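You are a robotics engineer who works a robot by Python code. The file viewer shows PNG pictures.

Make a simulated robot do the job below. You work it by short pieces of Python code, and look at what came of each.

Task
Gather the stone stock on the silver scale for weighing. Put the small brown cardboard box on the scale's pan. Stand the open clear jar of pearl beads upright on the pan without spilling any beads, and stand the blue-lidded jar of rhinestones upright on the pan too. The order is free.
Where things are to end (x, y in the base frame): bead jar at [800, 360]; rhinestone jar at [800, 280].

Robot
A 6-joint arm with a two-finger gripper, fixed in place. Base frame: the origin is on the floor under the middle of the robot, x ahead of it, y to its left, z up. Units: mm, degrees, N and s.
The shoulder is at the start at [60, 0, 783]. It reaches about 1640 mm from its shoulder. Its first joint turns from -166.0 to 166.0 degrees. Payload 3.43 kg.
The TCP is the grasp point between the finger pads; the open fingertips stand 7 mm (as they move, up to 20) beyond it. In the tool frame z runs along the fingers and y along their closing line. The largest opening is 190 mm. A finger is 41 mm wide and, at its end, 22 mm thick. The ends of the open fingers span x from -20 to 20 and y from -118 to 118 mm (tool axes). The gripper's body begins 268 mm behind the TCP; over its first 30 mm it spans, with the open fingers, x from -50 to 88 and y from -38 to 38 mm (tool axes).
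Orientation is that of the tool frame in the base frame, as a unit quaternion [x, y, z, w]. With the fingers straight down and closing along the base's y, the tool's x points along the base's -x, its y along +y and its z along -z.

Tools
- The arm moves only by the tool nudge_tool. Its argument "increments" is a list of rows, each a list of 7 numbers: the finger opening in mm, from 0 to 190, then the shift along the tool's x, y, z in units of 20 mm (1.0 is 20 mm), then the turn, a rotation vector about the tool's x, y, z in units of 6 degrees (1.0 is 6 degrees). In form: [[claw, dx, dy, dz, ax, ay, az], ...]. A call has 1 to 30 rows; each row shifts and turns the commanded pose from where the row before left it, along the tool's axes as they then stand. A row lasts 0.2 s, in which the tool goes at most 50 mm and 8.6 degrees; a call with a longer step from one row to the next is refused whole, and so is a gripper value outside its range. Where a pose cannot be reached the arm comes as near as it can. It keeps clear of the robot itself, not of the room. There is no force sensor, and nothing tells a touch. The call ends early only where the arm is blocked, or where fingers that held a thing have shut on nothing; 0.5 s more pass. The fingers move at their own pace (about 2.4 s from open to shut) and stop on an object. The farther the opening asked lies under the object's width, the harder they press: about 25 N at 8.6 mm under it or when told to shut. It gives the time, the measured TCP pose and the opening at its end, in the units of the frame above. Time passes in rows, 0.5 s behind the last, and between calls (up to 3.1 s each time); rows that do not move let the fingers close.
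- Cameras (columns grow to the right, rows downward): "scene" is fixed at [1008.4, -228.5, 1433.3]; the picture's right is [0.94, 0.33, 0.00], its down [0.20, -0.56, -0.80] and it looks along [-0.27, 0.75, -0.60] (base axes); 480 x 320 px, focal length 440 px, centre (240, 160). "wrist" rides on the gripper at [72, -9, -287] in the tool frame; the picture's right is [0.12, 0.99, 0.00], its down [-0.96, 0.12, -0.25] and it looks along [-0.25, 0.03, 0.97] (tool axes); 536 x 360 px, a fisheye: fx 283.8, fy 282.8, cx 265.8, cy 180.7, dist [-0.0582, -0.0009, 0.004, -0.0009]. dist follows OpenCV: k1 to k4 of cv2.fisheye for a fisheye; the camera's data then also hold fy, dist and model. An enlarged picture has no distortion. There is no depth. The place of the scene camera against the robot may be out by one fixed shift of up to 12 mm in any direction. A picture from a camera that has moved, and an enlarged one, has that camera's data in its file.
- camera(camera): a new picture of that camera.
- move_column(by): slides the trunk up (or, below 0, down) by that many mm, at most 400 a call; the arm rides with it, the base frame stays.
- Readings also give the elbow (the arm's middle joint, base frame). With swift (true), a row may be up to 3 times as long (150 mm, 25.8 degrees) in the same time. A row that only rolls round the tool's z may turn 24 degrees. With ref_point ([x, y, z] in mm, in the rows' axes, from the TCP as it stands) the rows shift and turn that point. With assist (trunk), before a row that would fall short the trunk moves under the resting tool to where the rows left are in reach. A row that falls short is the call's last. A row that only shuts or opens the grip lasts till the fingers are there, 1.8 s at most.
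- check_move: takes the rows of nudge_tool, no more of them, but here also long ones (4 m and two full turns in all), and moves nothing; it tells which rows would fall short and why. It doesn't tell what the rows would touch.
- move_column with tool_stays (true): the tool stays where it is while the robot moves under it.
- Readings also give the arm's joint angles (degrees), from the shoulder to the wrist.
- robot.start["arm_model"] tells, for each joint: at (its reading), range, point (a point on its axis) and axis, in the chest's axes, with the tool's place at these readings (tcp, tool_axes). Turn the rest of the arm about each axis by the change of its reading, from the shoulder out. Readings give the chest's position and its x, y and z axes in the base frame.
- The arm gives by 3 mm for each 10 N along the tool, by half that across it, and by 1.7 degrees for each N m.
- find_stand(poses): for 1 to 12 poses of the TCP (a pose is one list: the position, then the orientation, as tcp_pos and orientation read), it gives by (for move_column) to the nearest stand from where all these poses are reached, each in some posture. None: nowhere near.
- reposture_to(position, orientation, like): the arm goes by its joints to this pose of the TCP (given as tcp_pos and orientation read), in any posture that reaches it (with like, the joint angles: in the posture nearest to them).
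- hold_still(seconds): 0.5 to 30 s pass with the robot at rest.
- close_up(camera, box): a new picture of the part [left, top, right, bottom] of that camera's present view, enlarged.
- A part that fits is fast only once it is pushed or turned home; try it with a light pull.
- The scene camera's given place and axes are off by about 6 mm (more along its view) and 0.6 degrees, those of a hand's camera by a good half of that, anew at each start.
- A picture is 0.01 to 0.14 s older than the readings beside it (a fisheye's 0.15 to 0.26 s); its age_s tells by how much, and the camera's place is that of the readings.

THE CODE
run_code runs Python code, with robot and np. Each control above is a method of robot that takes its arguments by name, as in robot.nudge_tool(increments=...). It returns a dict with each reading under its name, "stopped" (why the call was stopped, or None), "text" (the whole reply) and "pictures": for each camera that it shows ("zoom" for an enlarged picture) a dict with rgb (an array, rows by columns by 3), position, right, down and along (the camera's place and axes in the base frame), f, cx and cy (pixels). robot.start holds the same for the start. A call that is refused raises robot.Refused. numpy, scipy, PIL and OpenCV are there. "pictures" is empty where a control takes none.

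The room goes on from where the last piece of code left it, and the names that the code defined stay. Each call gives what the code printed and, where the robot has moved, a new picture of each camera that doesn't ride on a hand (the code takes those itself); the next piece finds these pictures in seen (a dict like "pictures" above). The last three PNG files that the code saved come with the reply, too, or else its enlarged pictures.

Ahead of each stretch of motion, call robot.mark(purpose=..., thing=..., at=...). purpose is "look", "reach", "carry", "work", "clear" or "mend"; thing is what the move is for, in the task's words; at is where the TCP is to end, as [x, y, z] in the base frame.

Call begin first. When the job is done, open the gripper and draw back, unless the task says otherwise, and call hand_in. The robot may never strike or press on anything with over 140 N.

Request:
begin()

```text
The code runs in /workdir/runs/start0.
clock: 0.0
tcp_pos: [500.6, 434.3, 1079.9]
orientation: [0.0, 1.0, 0.001, 0.001]
width: 190.0
joint angles: [-44.6, 4.6, 0.0, 89.5, 0.0, 85.9, 44.6]
elbow: [132.4, 75.9, 1482.0]
trunk travel left (down, up): [-158.0, 82.0]
chest position: [0.1, 0.5, 781.8]
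chest axes: [[1.0, -0.0002, 0.0], [0.0002, 1.0, -0.0002], [0.0, 0.0002, 1.0]]
at 0 s; pictures: scene
```

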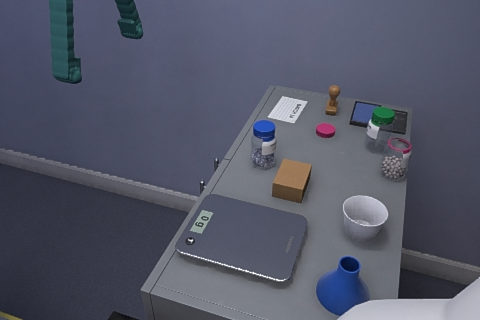

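```python
import json
from PIL import Image
for k,v in robot.start.items():
    if k!='pictures': print(k, v)
for k,p in robot.start['pictures'].items():
    print(k, {a:b for a,b in p.items() if a!='rgb'})
w=robot.camera(camera='wrist')
print(w['text'])
pw0=w['pictures']['wrist']
print({a:b for a,b in pw0.items() if a!='rgb'})
Image.fromarray(pw0['rgb']).resize((1072,720),Image.LANCZOS).save('w0.png')
z=robot.close_up(camera='scene',box=[160,70,430,300])
pz0=z['pictures']['zoom']
print({a:b for a,b in pz0.items() if a!='rgb'}, pz0['rgb'].shape)
Image.fromarray(pz0['rgb']).save('z0.png')
```

```text
stopped None
text clock: 0.0
tcp_pos: [500.6, 434.3, 1079.9]
orientation: [0.0, 1.0, 0.001, 0.001]
width: 190.0
joint angles: [-44.6, 4.6, 0.0, 89.5, 0.0, 85.9, 44.6]
elbow: [132.4, 75.9, 1482.0]
trunk travel left (down, up): [-158.0, 82.0]
chest position: [0.1, 0.5, 781.8]
chest axes: [[1.0, -0.0002, 0.0], [0.0002, 1.0, -0.0002], [0.0, 0.0002, 1.0]]
clock 0.0
tcp_pos [500.6, 434.3, 1079.9]
orientation [0.0, 1.0, 0.001, 0.001]
width 190.0
joint angles [-44.6, 4.6, 0.0, 89.5, 0.0, 85.9, 44.6]
elbow [132.4, 75.9, 1482.0]
trunk travel left (down, up) [-158.0, 82.0]
chest position [0.1, 0.5, 781.8]
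chest axes [[1.0, -0.0002, 0.0], [0.0002, 1.0, -0.0002], [0.0, 0.0002, 1.0]]
arm_model {'at': [-44.59, 4.59, 0.0, 89.5, 0.0, 85.91, 44.6], 'range': [[-164.0, 164.0], [-84.0, 118.0], [0.0, 0.0], [2.0, 147.0], [-164.0, 164.0], [-115.0, 115.0], [-172.0, 172.0]], 'point': [[60.0, -0.1, -214.3], [60.0, -0.1, 0.1], [72.1, 11.7, 211.7], [134.1, 72.8, 701.6], [252.9, 190.0, 737.4], [500.4, 434.0, 712.7], [500.5, 434.0, 642.7]], 'axis': [[0.0, 0.0002, -1.0], [-0.702, 0.7121, 0.0001], [0.0, 0.0, 0.0], [-0.702, 0.7121, 0.0001], [0.7103, 0.7003, -0.0711], [-0.702, 0.7121, 0.0], [0.0001, 0.0002, -1.0]], 'slides': [False, False, False, False, False, False, False], 'tcp': [500.5, 434.0, 297.7], 'tool_axes': [[-1.0, 0.0002, -0.0001], [0.0002, 1.0, 0.0002], [0.0001, 0.0002, -1.0]]}
scene {'position': array([1008.4, -228.5, 1433.3]), 'right': array([0.9424, 0.3344, 0.    ]), 'down': array([ 0.2005, -0.565 , -0.8004]), 'along': array([-0.2677,  0.7543, -0.5995]), 'f': 439.6, 'cx': 240.0, 'cy': 160.0, 'age_s': 0.036}
wrist {'position': array([ 427.7,  425.9, 1366.6]), 'right': array([-0.1197,  0.9928,  0.0016]), 'down': array([0.9616, 0.1156, 0.2487]), 'along': array([ 0.2468,  0.0313, -0.9686]), 'f': 283.8, 'cx': 265.8, 'cy': 180.7, 'fy': 282.8, 'dist': array([-0.0582, -0.0009,  0.004 , -0.0009]), 'model': 'fisheye', 'age_s': 0.196}
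taken
{'position': array([ 427.7,  425.9, 1366.6]), 'right': array([-0.1197,  0.9928,  0.0016]), 'down': array([0.9616, 0.1156, 0.2487]), 'along': array([ 0.2468,  0.0313, -0.9686]), 'f': 283.8, 'cx': 265.8, 'cy': 180.7, 'fy': 282.8, 'dist': array([-0.0582, -0.0009,  0.004 , -0.0009]), 'model': 'fisheye', 'age_s': 0.196}
{'position': array([1008.4, -228.5, 1433.3]), 'right': array([0.9424, 0.3344, 0.    ]), 'down': array([ 0.2005, -0.565 , -0.8004]), 'along': array([-0.2677,  0.7543, -0.5995]), 'f': 611.6, 'cx': 163.5, 'cy': 125.2, 'age_s': 0.036} (320, 480, 3)
at 0 s; pictures: w0.png, z0.png
```

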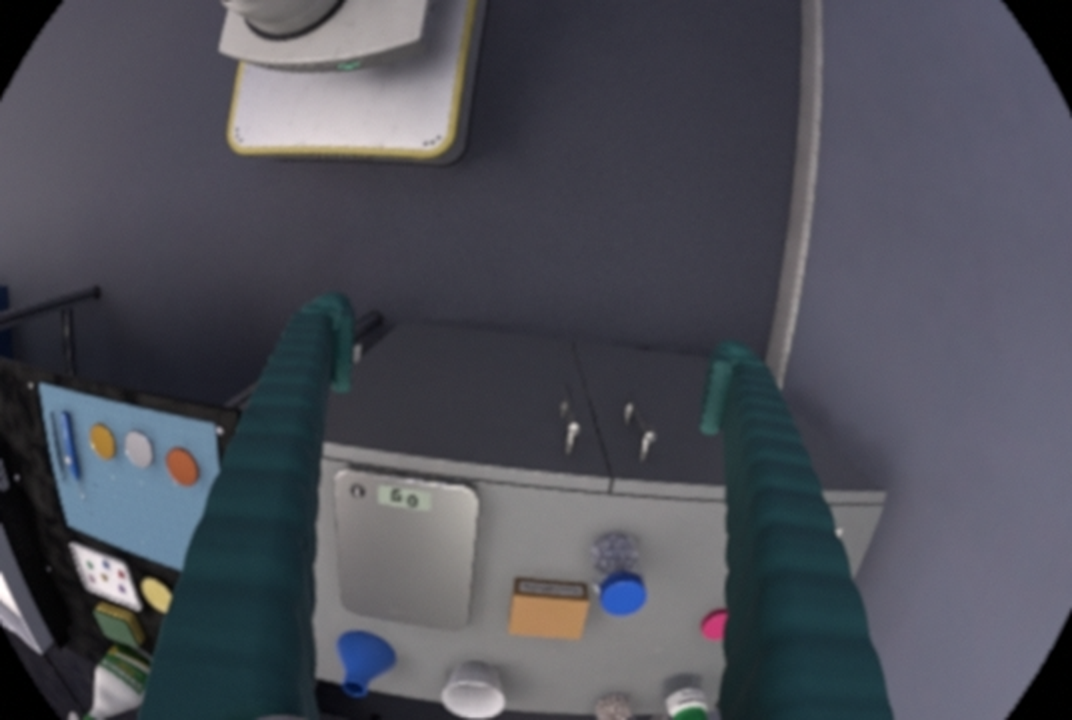

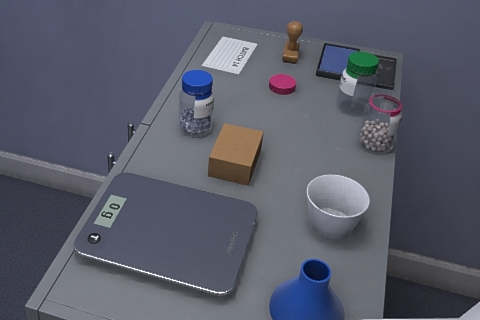

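```python
def cu(cam,box,name=None,scale=2):
    p=robot.close_up(camera=cam,box=box)['pictures']['zoom']
    if name:
        im=Image.fromarray(p['rgb']); im.resize((im.width*scale,im.height*scale),Image.BICUBIC).save(name)
    return p
sA=cu('scene',[165,185,315,285],'sA.png')
sB=cu('scene',[215,112,350,202],'sB.png')
sC=cu('scene',[325,100,445,185],'sC.png')
for p in (sA,sB,sC): print(p['f'],p['cx'],p['cy'],p['rgb'].shape)
```

```text
1406.7 240.0 -80.0 (320, 480, 3)
1563.0 88.9 170.7 (320, 480, 3)
1655.0 -305.9 225.9 (320, 480, 3)
at 0 s; pictures: sA.png, sB.png, sC.png
```

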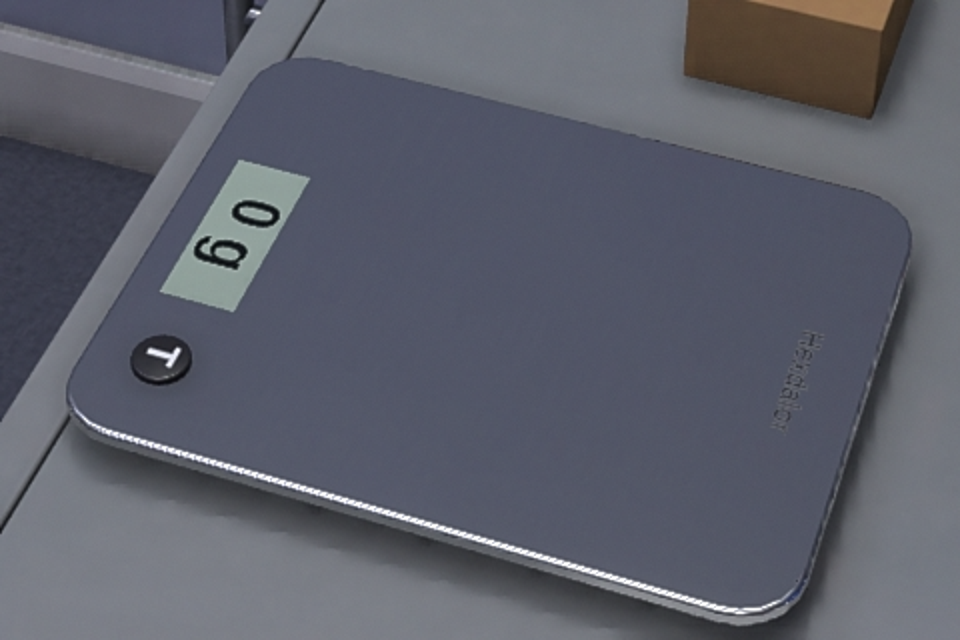

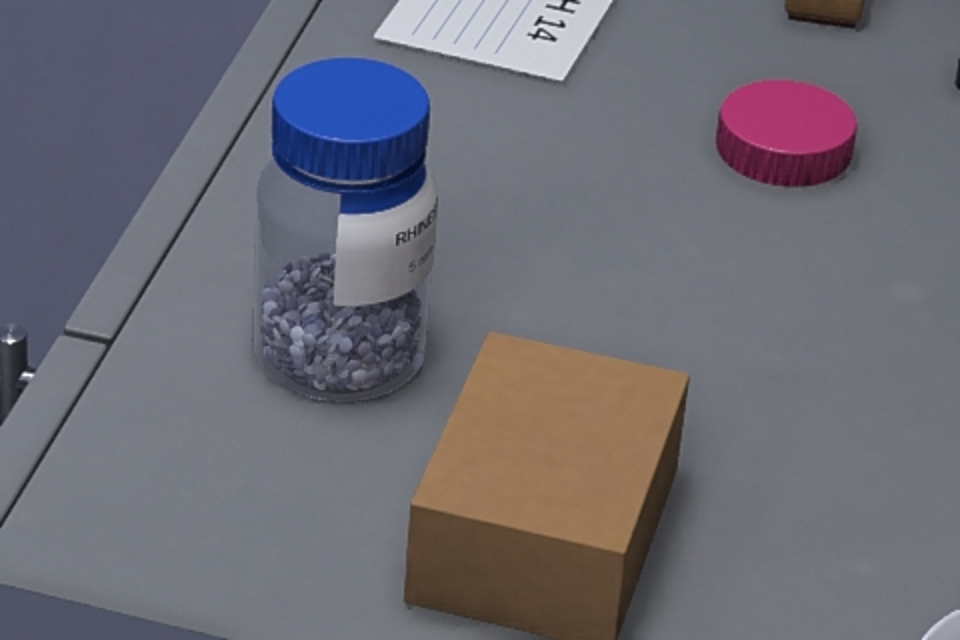

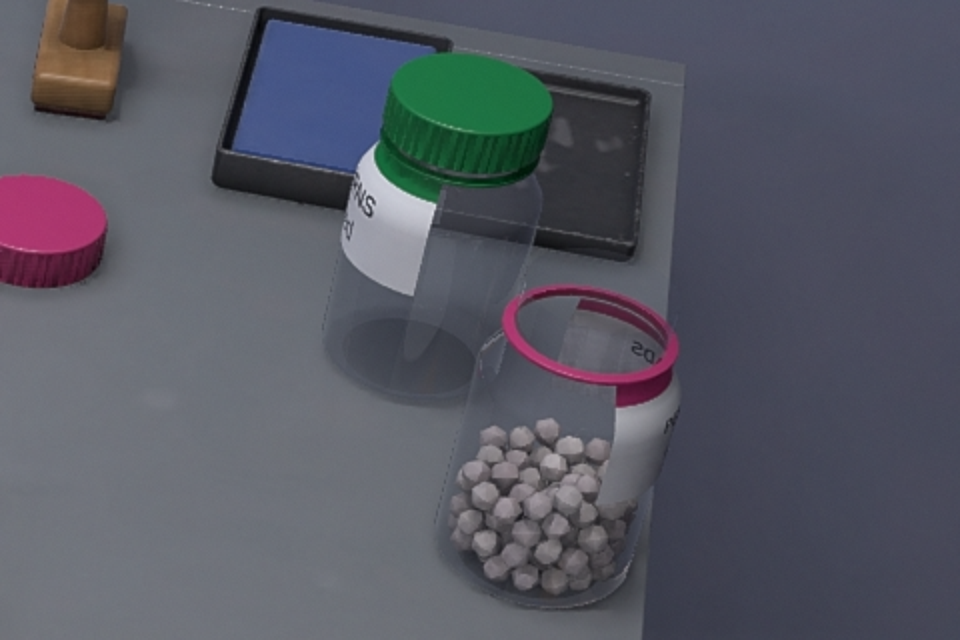

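```python
wA=cu('wrist',[140,222,290,322],'wA.png')
wB=cu('wrist',[235,252,350,329],'wB.png')
wC=cu('wrist',[250,280,370,360],'wC.png')
for p in (wA,wB,wC): print({a:b for a,b in p.items() if a!='rgb'},p['rgb'].shape)
```

```text
{'position': array([ 427.7,  425.9, 1366.6]), 'right': array([-0.1197,  0.9928,  0.0016]), 'down': array([0.9616, 0.1156, 0.2487]), 'along': array([ 0.2468,  0.0313, -0.9686]), 'f': 838.8, 'cx': 456.0, 'cy': -51.3, 'age_s': 0.196} (536, 536, 3)
{'position': array([ 427.7,  425.9, 1366.6]), 'right': array([-0.1197,  0.9928,  0.0016]), 'down': array([0.9616, 0.1156, 0.2487]), 'along': array([ 0.2468,  0.0313, -0.9686]), 'f': 1137.0, 'cx': 139.3, 'cy': -230.1, 'age_s': 0.196} (536, 536, 3)
{'position': array([ 427.7,  425.9, 1366.6]), 'right': array([-0.1197,  0.9928,  0.0016]), 'down': array([0.9616, 0.1156, 0.2487]), 'along': array([ 0.2468,  0.0313, -0.9686]), 'f': 991.7, 'cx': 65.9, 'cy': -321.4, 'age_s': 0.196} (536, 536, 3)
at 0 s; pictures: wA.png, wB.png, wC.png
```

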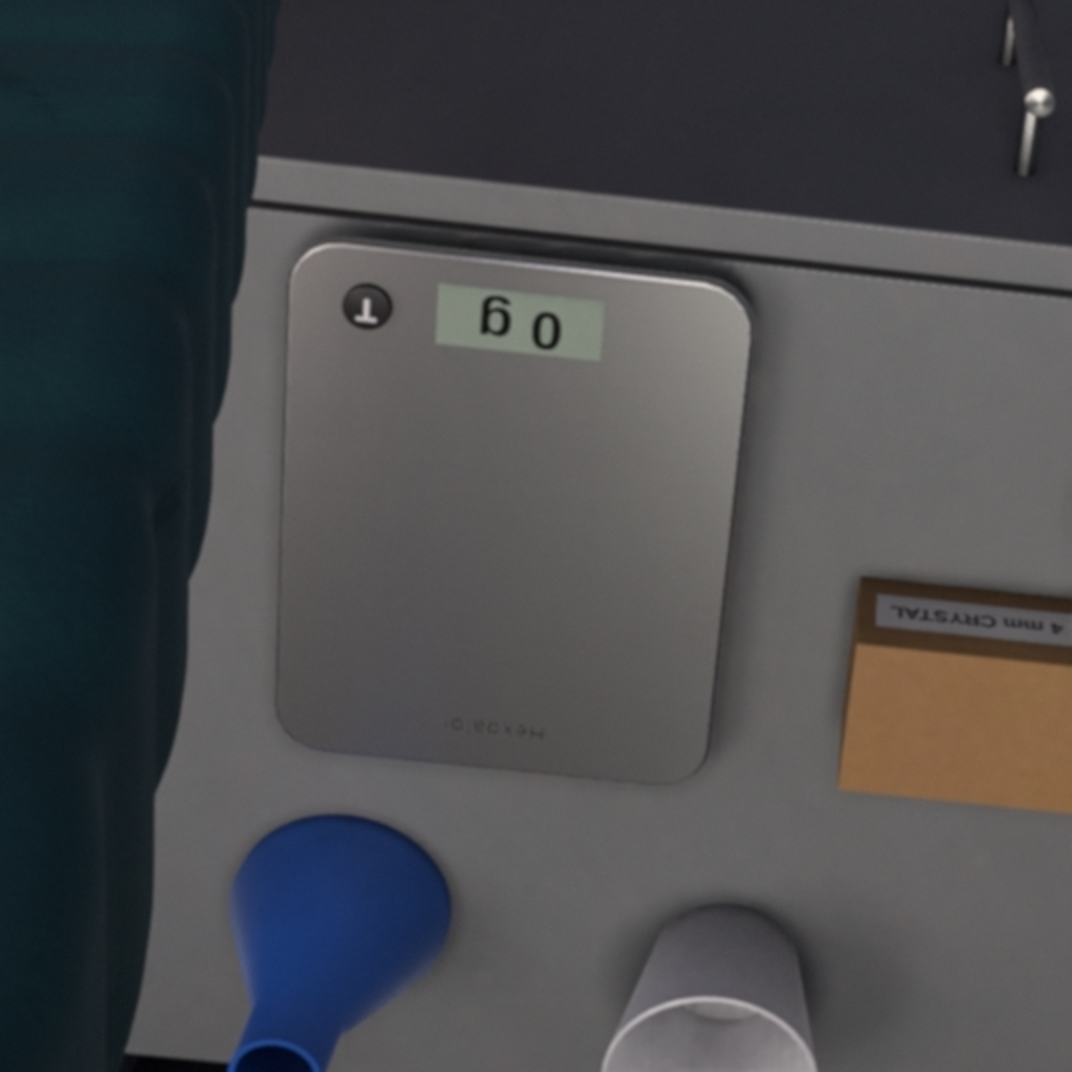

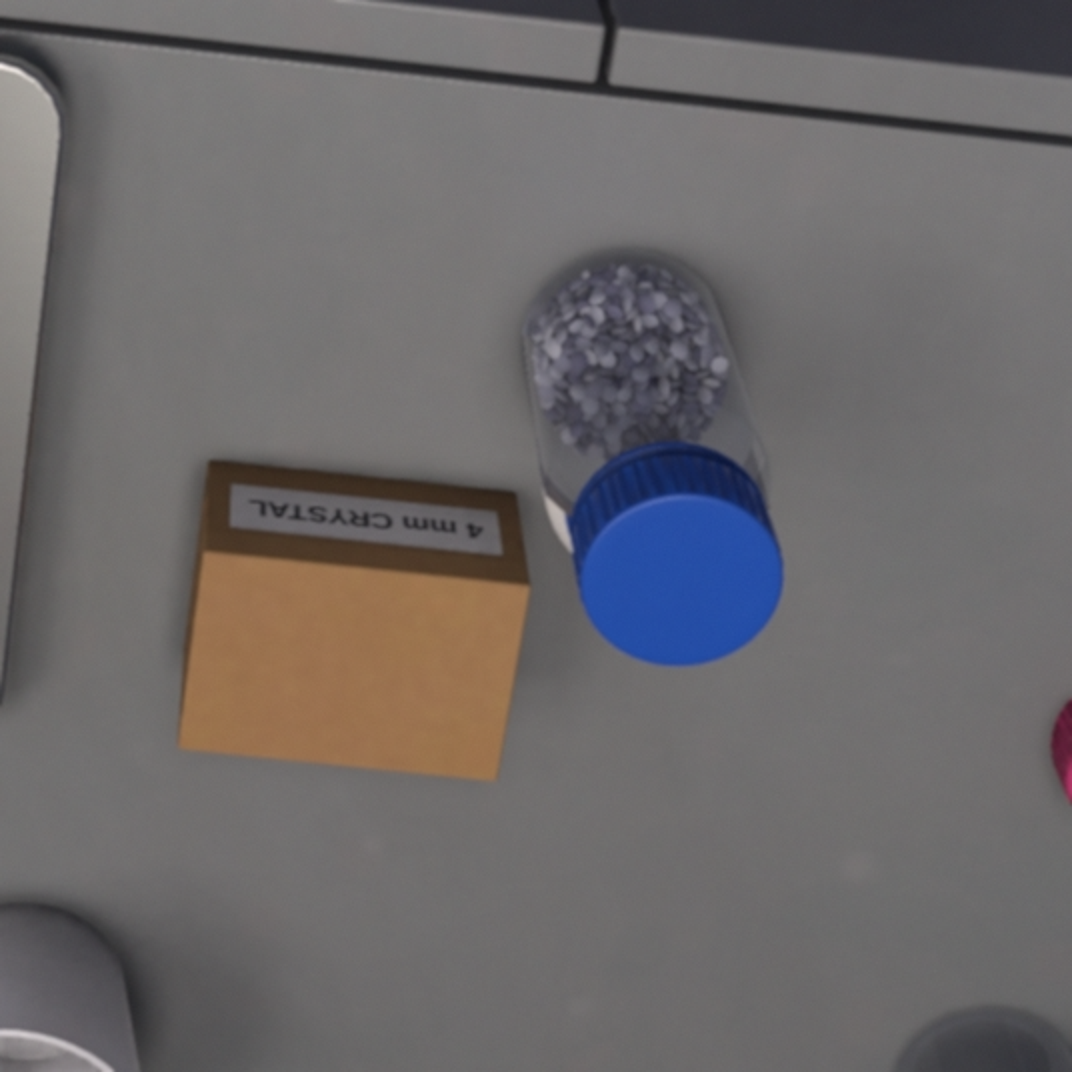

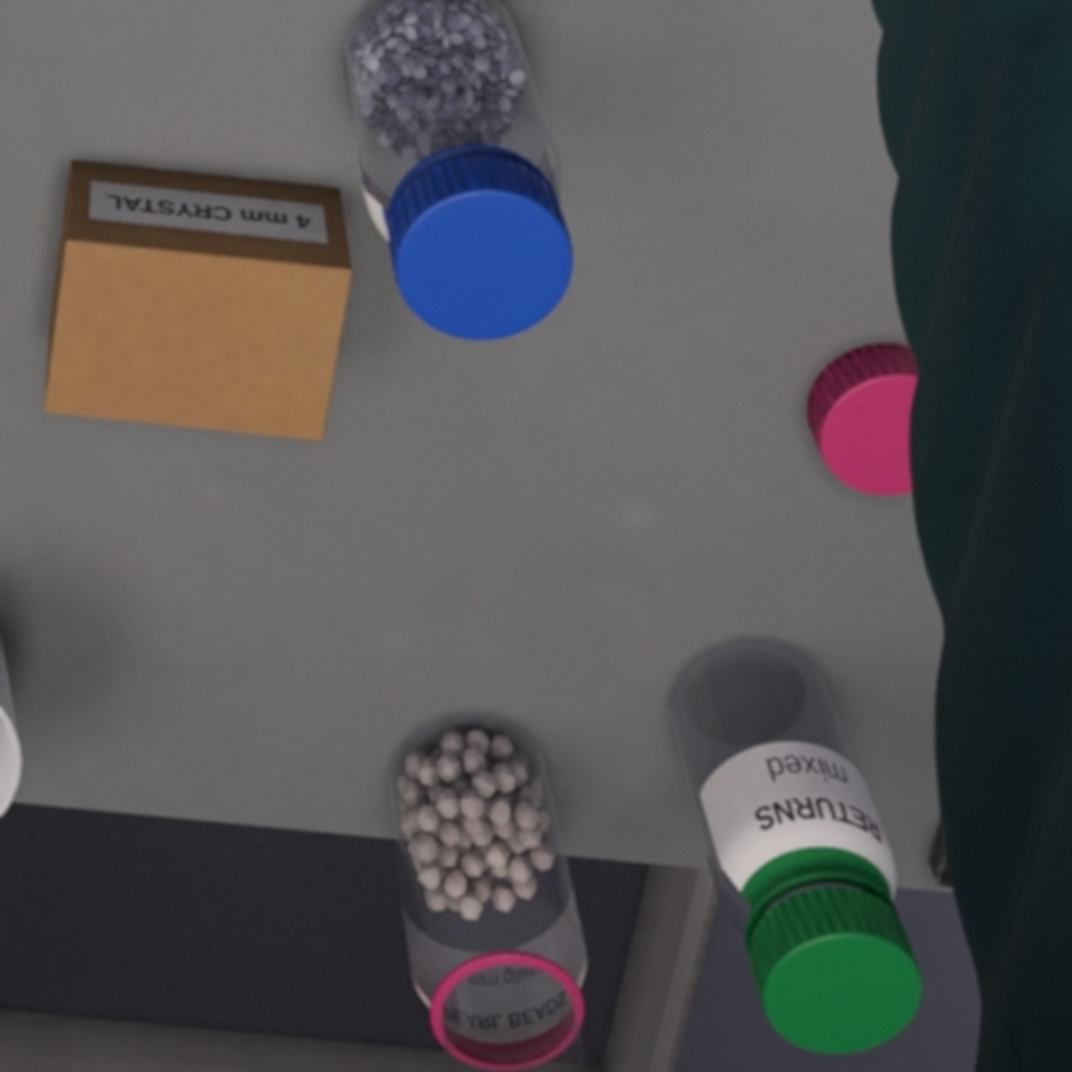

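```python
def ray(p,u,v,s=2):
    u/=s; v/=s
    d=p['along']+p['right']*(u-p['cx'])/p['f']+p['down']*(v-p['cy'])/p['f']
    return np.array(p['position'],float), d/np.linalg.norm(d)
def tri(*rs):
    A=np.zeros((3,3));b=np.zeros(3)
    for o,d in rs:
        M=np.eye(3)-np.outer(d,d);A+=M;b+=M@o
    x=np.linalg.solve(A,b)
    return x,[np.round((np.eye(3)-np.outer(d,d))@(x-o),1) for o,d in rs]
def onz(r,z):
    o,d=r; return o+d*(z-o[2])/d[2]
def proj(p,X,s=2):
    d=np.array(X,float)-p['position']
    return np.array([p['cx']+p['f']*(d@p['right'])/(d@p['along']),p['cy']+p['f']*(d@p['down'])/(d@p['along'])]).T*s
pairs={
'T':((sA,161,356),(wA,367,307)),
'disp -x+y':((sA,239,160),(wA,604,301)),
'disp +x+y':((sA,310,178),(wA,600,361)),
'disp +x-y':((sA,234,312),(wA,436,343)),
'disp -x-y':((sA,160,292),(wA,439,283)),
'box top -x+y':((sB,491,333),(wB,529,585)),
'box top +x+y':((sB,689,374),(wB,496,780)),
'box top +x-y':((sB,624,553),(wB,179,748)),
'box top -x-y':((sB,411,504),(wB,204,551)),
'box bot -x-y':((sB,405,602),(wB,210,461)),
'blue lid':((sB,351,100),(wB,681,579)),
'bead rim':((sC,591,334),(wC,507,1011)),
'green lid':((sC,469,95),(wC,842,993)),
'door gap':((sB,109,342),(wB,602,86)),
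'pink lid':((sB,787,117),(wC,890,434)),
'spot':((sB,907,291),(wC,637,514)),
}
for k,(a,b) in pairs.items():
    x,e=tri(ray(*a),ray(*b)); print(k,np.round(x,1),e[0])
```

```text
T [735.2 269.3 828.2] [0.8 0.8 0.3]
disp -x+y [723.4 352.3 827.8] [0.6 0.6 0.3]
disp +x+y [747.2 352.6 827.5] [0.7 0.6 0.3]
disp +x-y [747.4 293.8 826.5] [0.8 0.8 0.3]
disp -x-y [723.6 293.7 826.7] [0.9 0.8 0.3]
box top -x+y [838.  543.8 848.4] [-0.3 -0.2 -0.3]
box top +x+y [900.9 543.9 848.3] [-0.2 -0.2 -0.2]
box top +x-y [901.2 456.4 847.3] [0.1 0.1 0.1]
box top -x-y [837.7 456.2 847.9] [0. 0. 0.]
box bot -x-y [837.8 456.5 809.8] [0.3 0.3 0.2]
blue lid [783.5 565.1 910.1] [-0.3 -0.3 -0.3]
bead rim [1072.5  624.4  889. ] [-0.3 -0.3 -0.5]
green lid [1027.   715.8  908.5] [-0.2 -0.2 -0.4]
door gap [709.1 548.  810.5] [0.4 0.4 0.3]
pink lid [897.8 733.9 826. ] [-0.4 -0.4 -0.5]
spot [953.8 664.1 810.2] [-0.4 -0.4 -0.5]
at 0 s; pictures: none, as the robot has not moved
```

```python
print('scale outline wrist')
for uv in [(330,243),(710,280),(750,325),(708,755),(670,784),(320,749),(276,710),(289,280),(283,500),(729,540),(500,768),(520,260)]:
    print(uv,np.round(onz(ray(wA,*uv),827),1))
print('scale outline scene')
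for uv in [(330,60),(860,187),(910,250),(810,560),(710,606),(110,434),(70,380),(250,85)]:
    print(uv,np.round(onz(ray(sA,*uv),827),1))
def wid(p,a,b,X):
    d=np.linalg.norm(np.array(X)-p['position'])
    return d*np.arccos(ray(p,*a)[1]@ray(p,*b)[1])
print('blue lid',wid(sB,(273,100),(430,100),[783.5,565,910]),wid(wB,(580,579),(783,579),[783.5,565,910]))
print('blue body',wid(sB,(257,200),(438,203),[783.5,565,875]),wid(sB,(253,340),(429,344),[783.5,565,815]),wid(wB,(522,350),(728,320),[783.5,565,815]))
print('bead rim',wid(sC,(503,320),(679,348),[1072,624,889]),wid(wC,(430,1014),(585,1008),[1072,624,889]))
print('bead body',wid(sC,(436,520),(634,565),[1072,624,815]),wid(sC,(478,360),(682,405),[1072,624,870]),wid(wC,(412,980),(588,955),[1072,624,870]))
import cv2
def overlay(p,circs,name,s=2,polys=()):
    im=cv2.resize(p['rgb'],None,fx=s,fy=s,interpolation=cv2.INTER_CUBIC).copy()
    for (x,y,z,r) in circs:
        t=np.linspace(0,2*np.pi,48)
        P=proj(p,np.c_[x+r*np.cos(t),y+r*np.sin(t),np.full(48,z)],s)
        for q in P: cv2.circle(im,(int(round(q[0])),int(round(q[1]))),1,(255,255,0),-1)
    for pl in polys:
        P=proj(p,np.array(pl,float),s)
        cv2.polylines(im,[np.round(P).astype(np.int32)],True,(0,255,0),1)
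    Image.fromarray(im).save(name)
overlay(sB,[(783.5,565,910,23.8),(783.5,565,810,28),(783.5,565,876,28),(783.5,565,894,24)],'o1.png')
overlay(sC,[(1072.5,624.4,889,25),(1072.5,624.4,810,29.5),(1072.5,624.4,872,29.5)],'o2.png')
overlay(wC,[(1072.5,624.4,889,25),(1072.5,624.4,810,29.5),(1072.5,624.4,872,29.5),(783.5,565,910,23.8),(783.5,565,810,28),(783.5,565,876,28)],'o3.png')
```

```text
scale outline wrist
(330, 243) [713.6 255.8 827. ]
(710, 280) [712.  389.3 827. ]
(750, 325) [727.8 405.  827. ]
(708, 755) [910.4 406.5 827. ]
(670, 784) [925.3 393.2 827. ]
(320, 749) [925.2 259.2 827. ]
(276, 710) [909.6 242.1 827. ]
(289, 280) [729.6 242.  827. ]
(283, 500) [818.4 242.3 827. ]
(729, 540) [815.8 405.7 827. ]
(500, 768) [925.7 327.9 827. ]
(520, 260) [712.2 322.3 827. ]
scale outline scene
(330, 60) [731.6 405.5 827. ]
(860, 187) [907.9 405.2 827. ]
(910, 250) [928.4 383.7 827. ]
(810, 560) [928.6 260.7 827. ]
(710, 606) [907.5 237.2 827. ]
(110, 434) [732.8 237.8 827. ]
(70, 380) [713.3 252.2 827. ]
(250, 85) [711.9 385.6 827. ]
blue lid 48.74951538737644 47.0889431283289
blue body 57.432574369805096 57.87502328482584 57.1010998995715
bead rim 48.34448896365736 48.738035238216504
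bead body 57.80802309011285 57.439989247831264 57.55335698775695
at 0 s; pictures: o1.png, o2.png, o3.png
```

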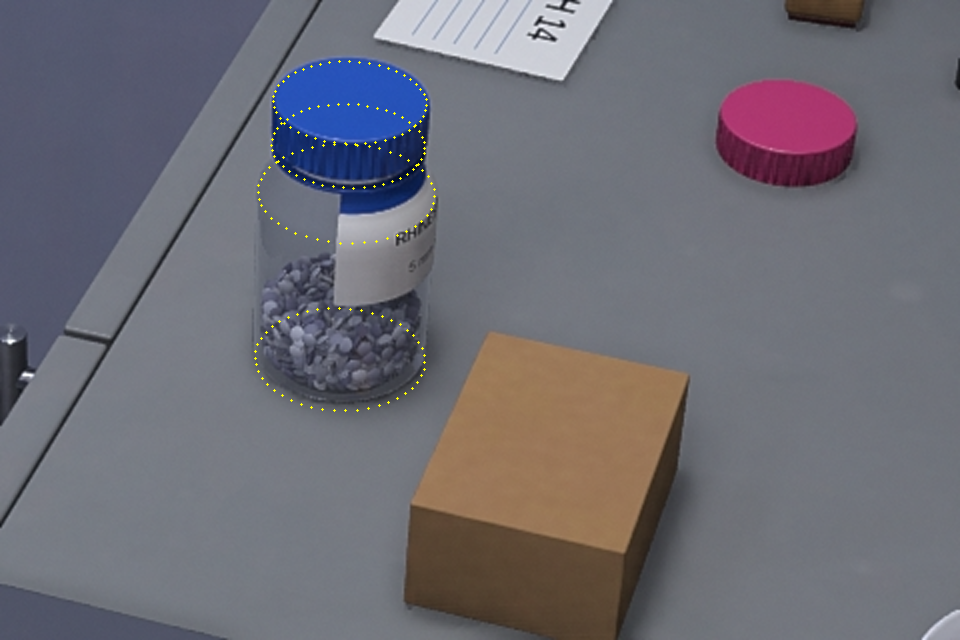

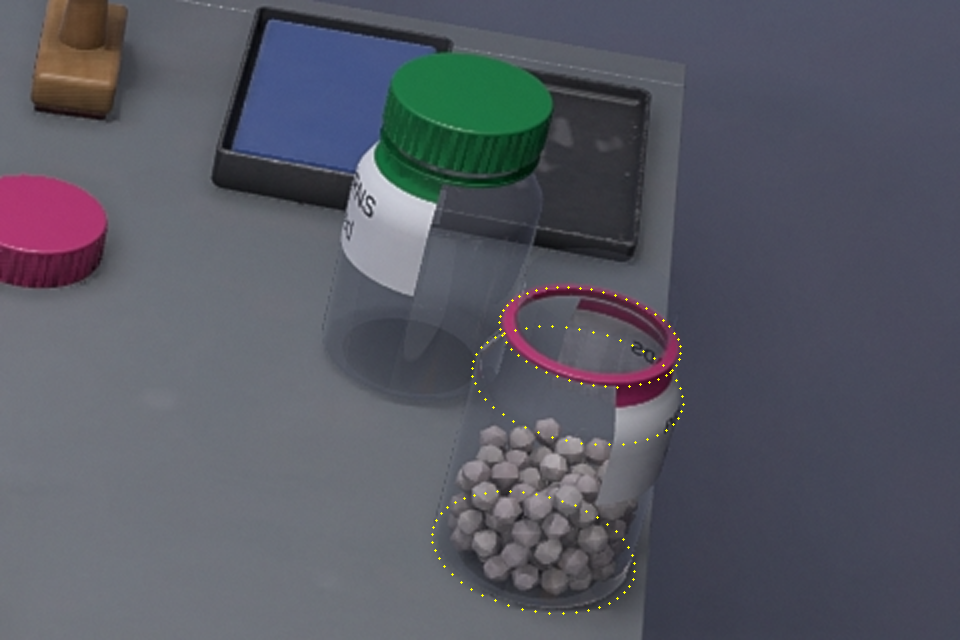

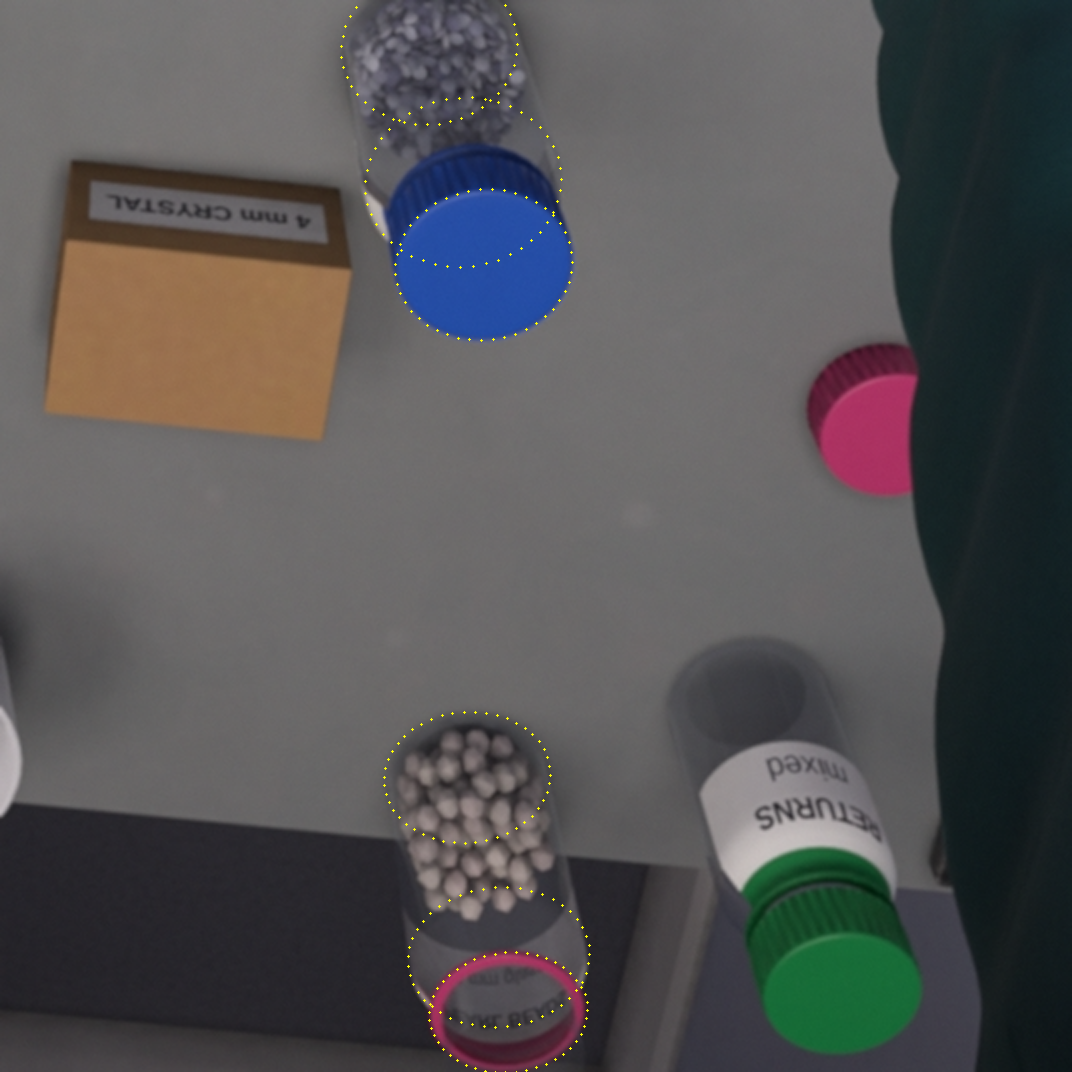

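```python
sF=cu('scene',[30,0,165,90],'sF.png')
sG=cu('scene',[270,180,480,320],'sG.png')
wF=cu('wrist',[0,100,400,360],'wF.png')
print(proj(sF,[500.6,434.3-95,1079.9]),proj(sF,[500.6,434.3+95,1079.9]),proj(sF,[480.6,434.3-118,1072.9]),proj(sF,[520.6,434.3-118,1072.9]),proj(sF,[480.6,434.3+95,1072.9]),proj(sF,[520.6,434.3+95,1072.9]))
```

```text
[330.64141994 574.86697737] [727.91428748 297.62586   ] [210.85767072 628.50719725] [348.27330938 654.4012868 ] [672.35963014 311.62341676] [791.11346702 329.29156676]
at 0 s; pictures: sF.png, sG.png, wF.png
```

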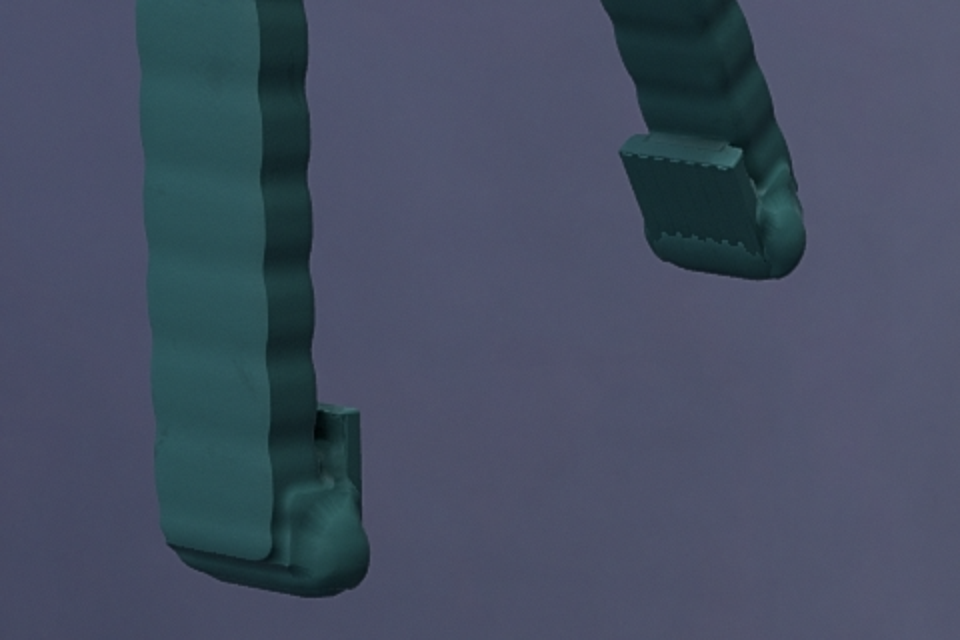

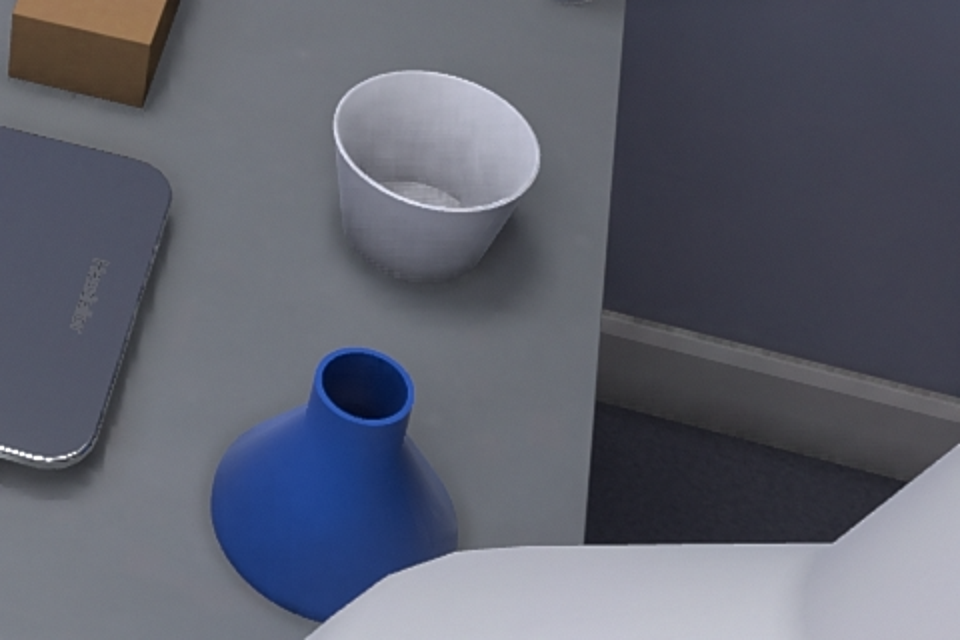

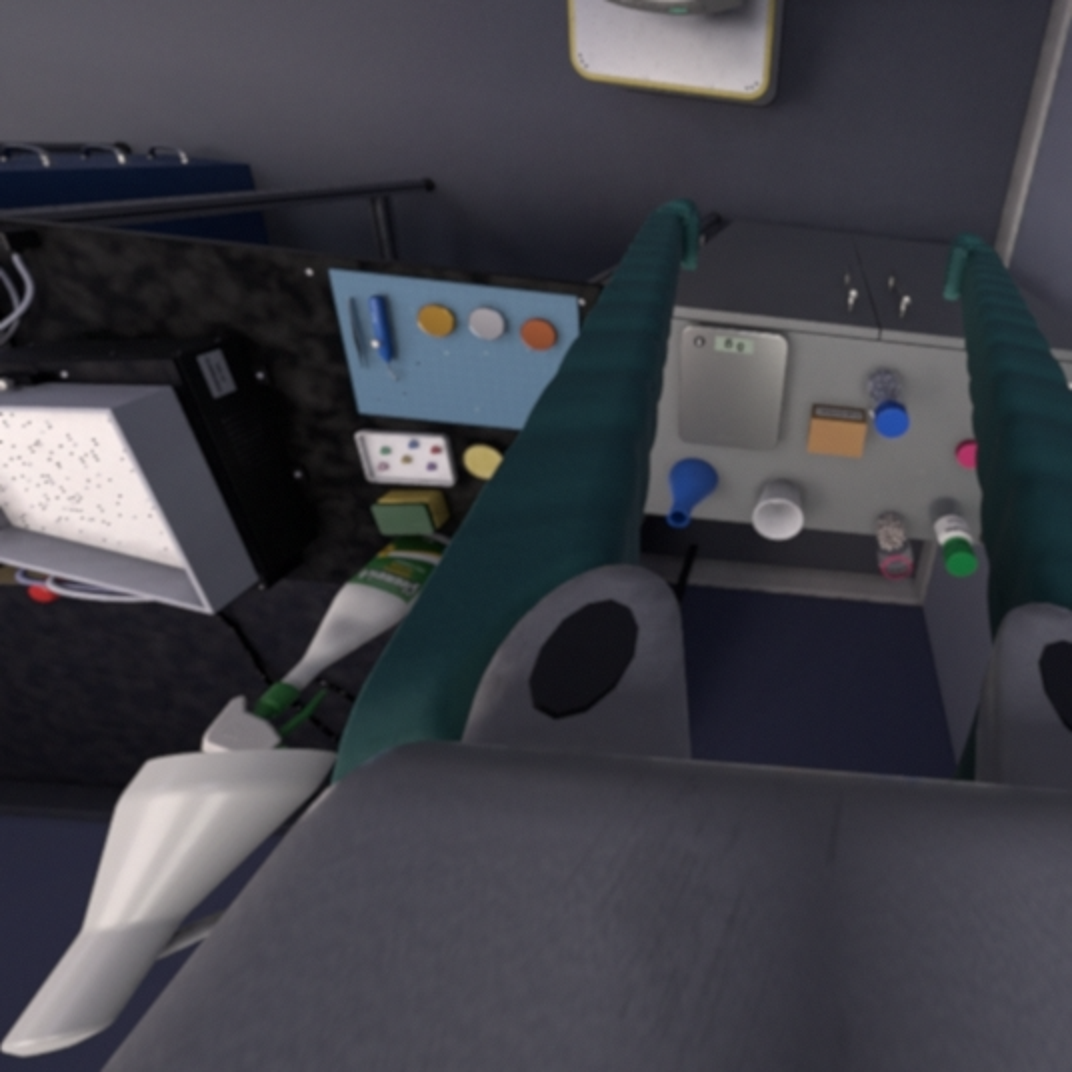

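```python
from scipy.spatial.transform import Rotation as Rot, Slerp
R0=Rot.from_quat([0,1,0,0])
def Ry(yaw): return Rot.from_euler('z',yaw,degrees=True)*R0
state=dict(pos=np.array(robot.start['tcp_pos'],float),R=Ry(0),w=190.)
def rounded(pts,rad):
    pts=[np.array(p,float) for p in pts]; out=[pts[0]]
    for i in range(1,len(pts)-1):
        a,b,c=pts[i-1],pts[i],pts[i+1]
        la,lc=np.linalg.norm(a-b),np.linalg.norm(c-b)
        r=rad[i-1] if hasattr(rad,'__len__') else rad
        ra=min(r,la*(1 if i==1 else .5)); rc=min(r,lc*(1 if i==len(pts)-2 else .5))
        p0=b+(a-b)/la*ra; p2=b+(c-b)/lc*rc
        for t in np.linspace(0,1,20): out.append((1-t)**2*p0+2*t*(1-t)*b+t*t*p2)
    out.append(pts[-1]); out=np.array(out)
    s=np.r_[0,np.cumsum(np.linalg.norm(np.diff(out,axis=0),axis=1))]
    return out,s
def plan(pts,yaw,w,rad=50,vmax=45,acc=14,dec=None,turn=(0,1),st=None):
    """rows along a rounded path; vmax mm/row, acc mm/row^2; w: opening or f(fraction, pos)"""
    st=st or state; dec=dec or acc
    P,s=rounded([st['pos']]+list(pts),rad); L=s[-1]
    R1=Ry(yaw); ang=np.degrees((st['R'].inv()*R1).magnitude())
    ss=np.linspace(0,L,2001); sm=(ss[1:]+ss[:-1])/2
    v=np.minimum(vmax,np.minimum(np.sqrt(2*acc*sm),np.sqrt(2*dec*(L-sm))))
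    if ang>1:
        vt=8.2/ang*L*(turn[1]-turn[0]); m=(sm>=turn[0]*L)&(sm<=turn[1]*L); v[m]=np.minimum(v[m],vt)
    t=np.r_[0,np.cumsum(np.diff(ss)/v)]; n=int(np.ceil(t[-1]))
    sk=np.interp(np.linspace(0,t[-1],n+1)[1:],t,ss)
    sl=Slerp([0,1],Rot.concatenate([st['R'],R1]))
    rows=[];p=st['pos'].copy();R=st['R'];way=[]
    for x in sk:
        q=np.array([np.interp(x,s,P[:,i]) for i in range(3)])
        Rn=sl(np.clip((x/L-turn[0])/(turn[1]-turn[0]),0,1))
        ww=w(x/L,q) if callable(w) else w
        rows.append([float(ww),*map(float,R.inv().apply(q-p)/20),*map(float,np.degrees((R.inv()*Rn).as_rotvec())/6)])
        way.append(np.r_[q,np.degrees((Rn*R0.inv()).as_rotvec()[2]),ww]);p=q;R=Rn
    return rows,dict(pos=p,R=R,w=ww),np.array(way)
def run(rows,end):
    global last
    last=robot.nudge_tool(increments=rows)
    state.update(end)
    print({k:last[k] for k in ('clock','tcp_pos','orientation','width','stopped','joint angles')},'cmd',np.round(end['pos'],1))
    return last
np.set_printoptions(suppress=True,linewidth=150)
def longrow(a,b):
    return [90.,*map(float,a['R'].inv().apply(b['pos']-a['pos'])/20),*map(float,np.degrees((a['R'].inv()*b['R']).as_rotvec())/6)]
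seq=[state]+[dict(pos=np.array(p,float),R=Ry(y)) for p,y in [((783,565,970),0),((783,565,845),0),((800,280,900),0),((800,280,980),0),((1072,624,960),90),((1072,624,840),90),((1072,624,960),90),((800,360,950),90),((800,360,860),90),((869,500,950),0),((869,500,830),0),((877,324,850),0)]]
print(robot.check_move(increments=[longrow(a,b) for a,b in zip(seq,seq[1:])])['text'])
rows,end,way=plan([(783.5,565,1010),(783.5,565,965)],0,lambda f,q:max(90,190-160*f),rad=45)
print(np.round(way,1))
```

```text
would fall short: row 5, 6, 7, 8 (row 5: joint 5 at its end (1 is at the shoulder); short by 131.0 mm and 27.0 degrees; another posture of the arm reaches the last pose; with assist the robot looks for a place from which the rows are in reach)
[[ 507.3  437.4 1078.2    0.   186.5]
 [ 526.3  446.2 1073.6    0.   176.8]
 [ 557.5  460.6 1065.8    0.   160.8]
 [ 596.9  478.8 1056.1    0.   140.5]
 [ 636.5  497.1 1046.3    0.   120.2]
 [ 676.1  515.4 1036.5    0.    99.8]
 [ 715.7  533.7 1026.8    0.    90. ]
 [ 754.8  551.8 1016.     0.    90. ]
 [ 778.2  562.5  993.1    0.    90. ]
 [ 783.2  564.8  972.6    0.    90. ]
 [ 783.5  565.   965.     0.    90. ]]
at 0 s; pictures: scene
```

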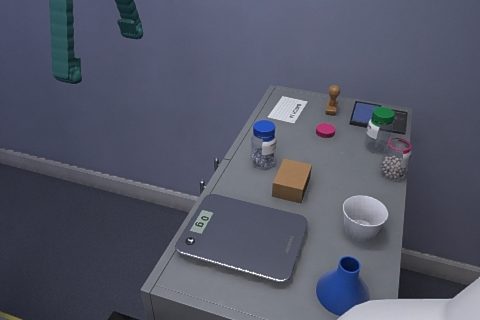

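```python
def Ry(yaw):
    yaw,tilt=(yaw if hasattr(yaw,'__len__') else (yaw,0))
    return Rot.from_euler('z',yaw,degrees=True)*Rot.from_euler('y',-tilt,degrees=True)*R0
print(Ry((90,30)).as_matrix().round(2))
am=robot.start['arm_model']
from scipy.optimize import least_squares
def fk(q):
    p=np.array(am['tcp'],float);R=np.array(am['tool_axes']).T
    for i in reversed(range(7)):
        ax=np.array(am['axis'][i]); 
        if np.linalg.norm(ax)<.5: continue
        r=Rot.from_rotvec(ax*np.radians(q[i]-am['at'][i])).as_matrix(); o=np.array(am['point'][i])
        p=o+r@(p-o);R=r@R
    return p+[0,0,782],R
def ik(p,R,q0=None):
    q0=np.array(am['at']) if q0 is None else q0
    def f(q):
        a,b=fk(q); return np.r_[a-p,300*Rot.from_matrix(b@R.as_matrix().T).as_rotvec(),q[2]]
    r=least_squares(f,q0); return r.x.round(1),round(np.linalg.norm(r.fun),1)
for o in [(90,30),(90,35),(85,30),(80,25),(80,30),(75,25),(75,30)]:
    print(o,[ik(np.array([1072,624,z]),Ry(o)) for z in (843,930)])
print(ik(np.array([800,360,860]),Ry((90,30))))
seq=[state]+[dict(pos=np.array(p,float),R=Ry(y)) for p,y in [((783,565,970),0),((783,565,845),0),((800,280,900),0),((800,280,980),0),((1065,580,940),(80,30)),((1072,624,840),(80,30)),((1072,624,900),(80,30)),((800,360,920),(90,30)),((800,360,860),(90,30)),((800,360,980),(90,30)),((869,500,950),0),((869,500,830),0),((877,324,850),0)]]
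print(robot.check_move(increments=[longrow(a,b) for a,b in zip(seq,seq[1:])])['text'])
```

```text
[[-0.   -1.    0.  ]
 [-0.87  0.    0.5 ]
 [-0.5   0.   -0.87]]
(90, 30) [(array([-22.4,  51. ,   0. ,  43. ,  28.5,  75.5, -72.3]), np.float64(0.0)), (array([-22.4,  53. ,   0. ,  28.8,  27.6,  86.2, -66.5]), np.float64(0.0))]
(90, 35) [(array([-20.9,  49.5,  -0. ,  48.3,  34.4,  71.7, -77.1]), np.float64(0.0)), (array([-20.9,  50.1,  -0. ,  37.3,  32.9,  80.3, -71.2]), np.float64(0.0))]
(85, 30) [(array([-22.8,  48.8,  -0. ,  47.7,  27.9,  70.8, -68.6]), np.float64(0.0)), (array([-22.8,  49.7,   0. ,  35.9,  26.6,  80.4, -63.5]), np.float64(0.0))]
(80, 25) [(array([-24.7,  49.1,   0. ,  45.2,  21.4,  72.1, -59.5]), np.float64(0.0)), (array([-24.7,  50.8,  -0. ,  31.7,  20.5,  83.1, -55.2]), np.float64(0.0))]
(80, 30) [(array([-23.3,  46.8,  -0. ,  51.7,  27.1,  66.4, -64.4]), np.float64(0.0)), (array([-23.3,  47.2,   0. ,  41.3,  25.6,  75.5, -59.7]), np.float64(0.0))]
(75, 25) [(array([-25.2,  47.5,   0. ,  48.5,  20.3,  68.5, -54.7]), np.float64(0.0)), (array([-25.2,  48.5,   0. ,  36.6,  19.2,  78.8, -50.9]), np.float64(0.0))]
(75, 30) [(array([-23.9,  45.1,  -0. ,  55.2,  26.1,  62.4, -59.9]), np.float64(0.0)), (array([-23.9,  45.1,  -0. ,  45.6,  24.3,  71.1, -55.4]), np.float64(0.0))]
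(array([-11.7,  20. ,   0. ,  99.6,  34.8,  59. , -96.3]), np.float64(0.0))
every row is in reach
at 0 s; pictures: scene
```

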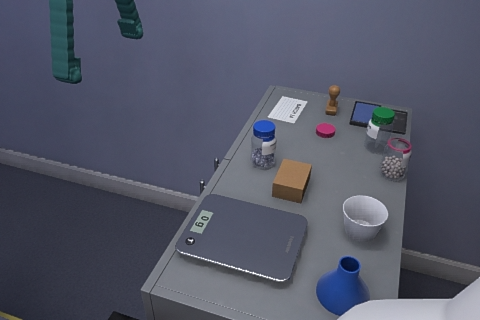

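```python
robot.mark(purpose='reach',thing='blue-lidded jar of rhinestones',at=[783.5,565,848])
rows,end,way=plan([(783.5,565,1005),(783.5,565,955)],0,lambda f,q:max(92,190-160*f),rad=45)
run(rows,end)
pw1=robot.camera(camera='wrist')['pictures']['wrist']
Image.fromarray(pw1['rgb']).resize((1072,720),Image.LANCZOS).save('w1.png')
print({a:b for a,b in pw1.items() if a!='rgb'})
```

```text
{'clock': 2.9, 'tcp_pos': [783.3, 566.9, 955.6], 'orientation': [0.0, 1.0, 0.001, 0.0], 'width': 92.3, 'stopped': None, 'joint angles': [-38.0, 30.9, 0.0, 63.9, 0.1, 85.3, 38.0]} cmd [783.5 565.  955. ]
{'position': array([ 710.9,  557.5, 1241.6]), 'right': array([-0.1194,  0.9929,  0.    ]), 'down': array([0.9624, 0.1158, 0.2457]), 'along': array([ 0.2439,  0.0294, -0.9694]), 'f': 283.8, 'cx': 265.8, 'cy': 180.7, 'fy': 282.8, 'dist': array([-0.0582, -0.0009,  0.004 , -0.0009]), 'model': 'fisheye', 'age_s': 0.194}
at 3 s; pictures: scene, w1.png
```

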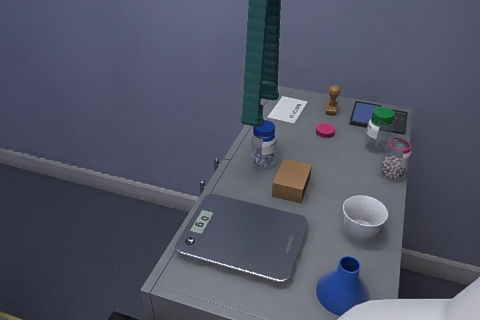

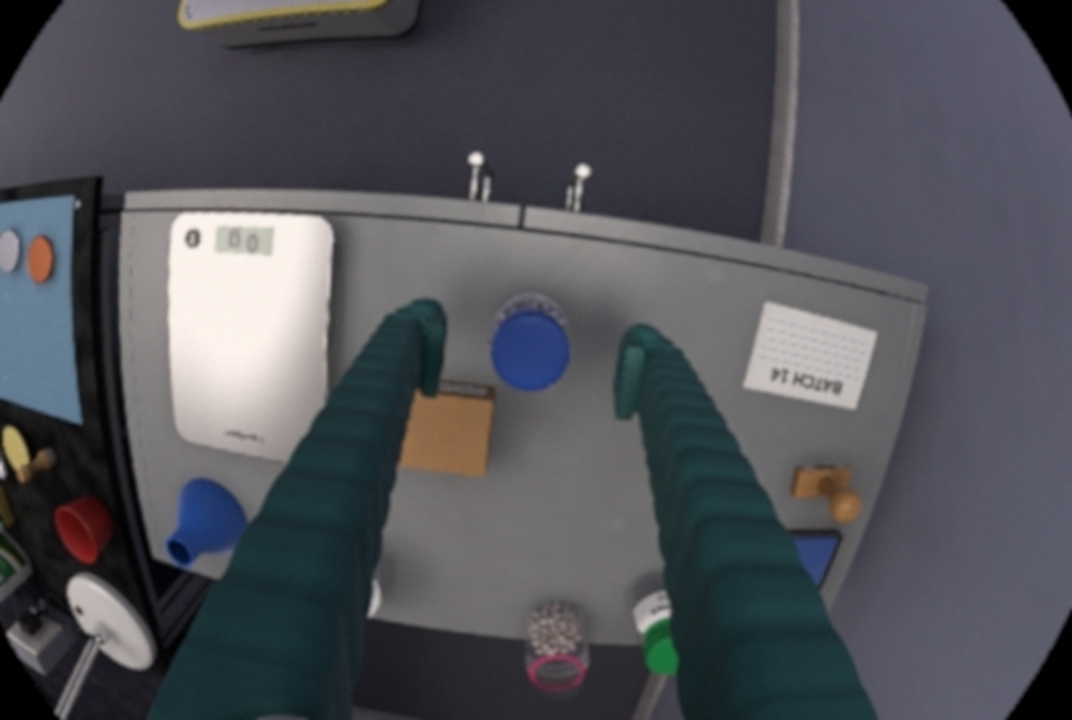

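```python
w1A=cu('wrist',[195,100,335,240],'w1A.png')
w1B=cu('wrist',[75,100,175,235],'w1B.png')
w1C=cu('wrist',[245,250,345,350],'w1C.png')
print(w1A['position'],w1A['along'])
```

```text
[ 710.9  557.5 1241.6] [ 0.2439  0.0294 -0.9694]
at 3 s; pictures: w1A.png, w1B.png, w1C.png
```

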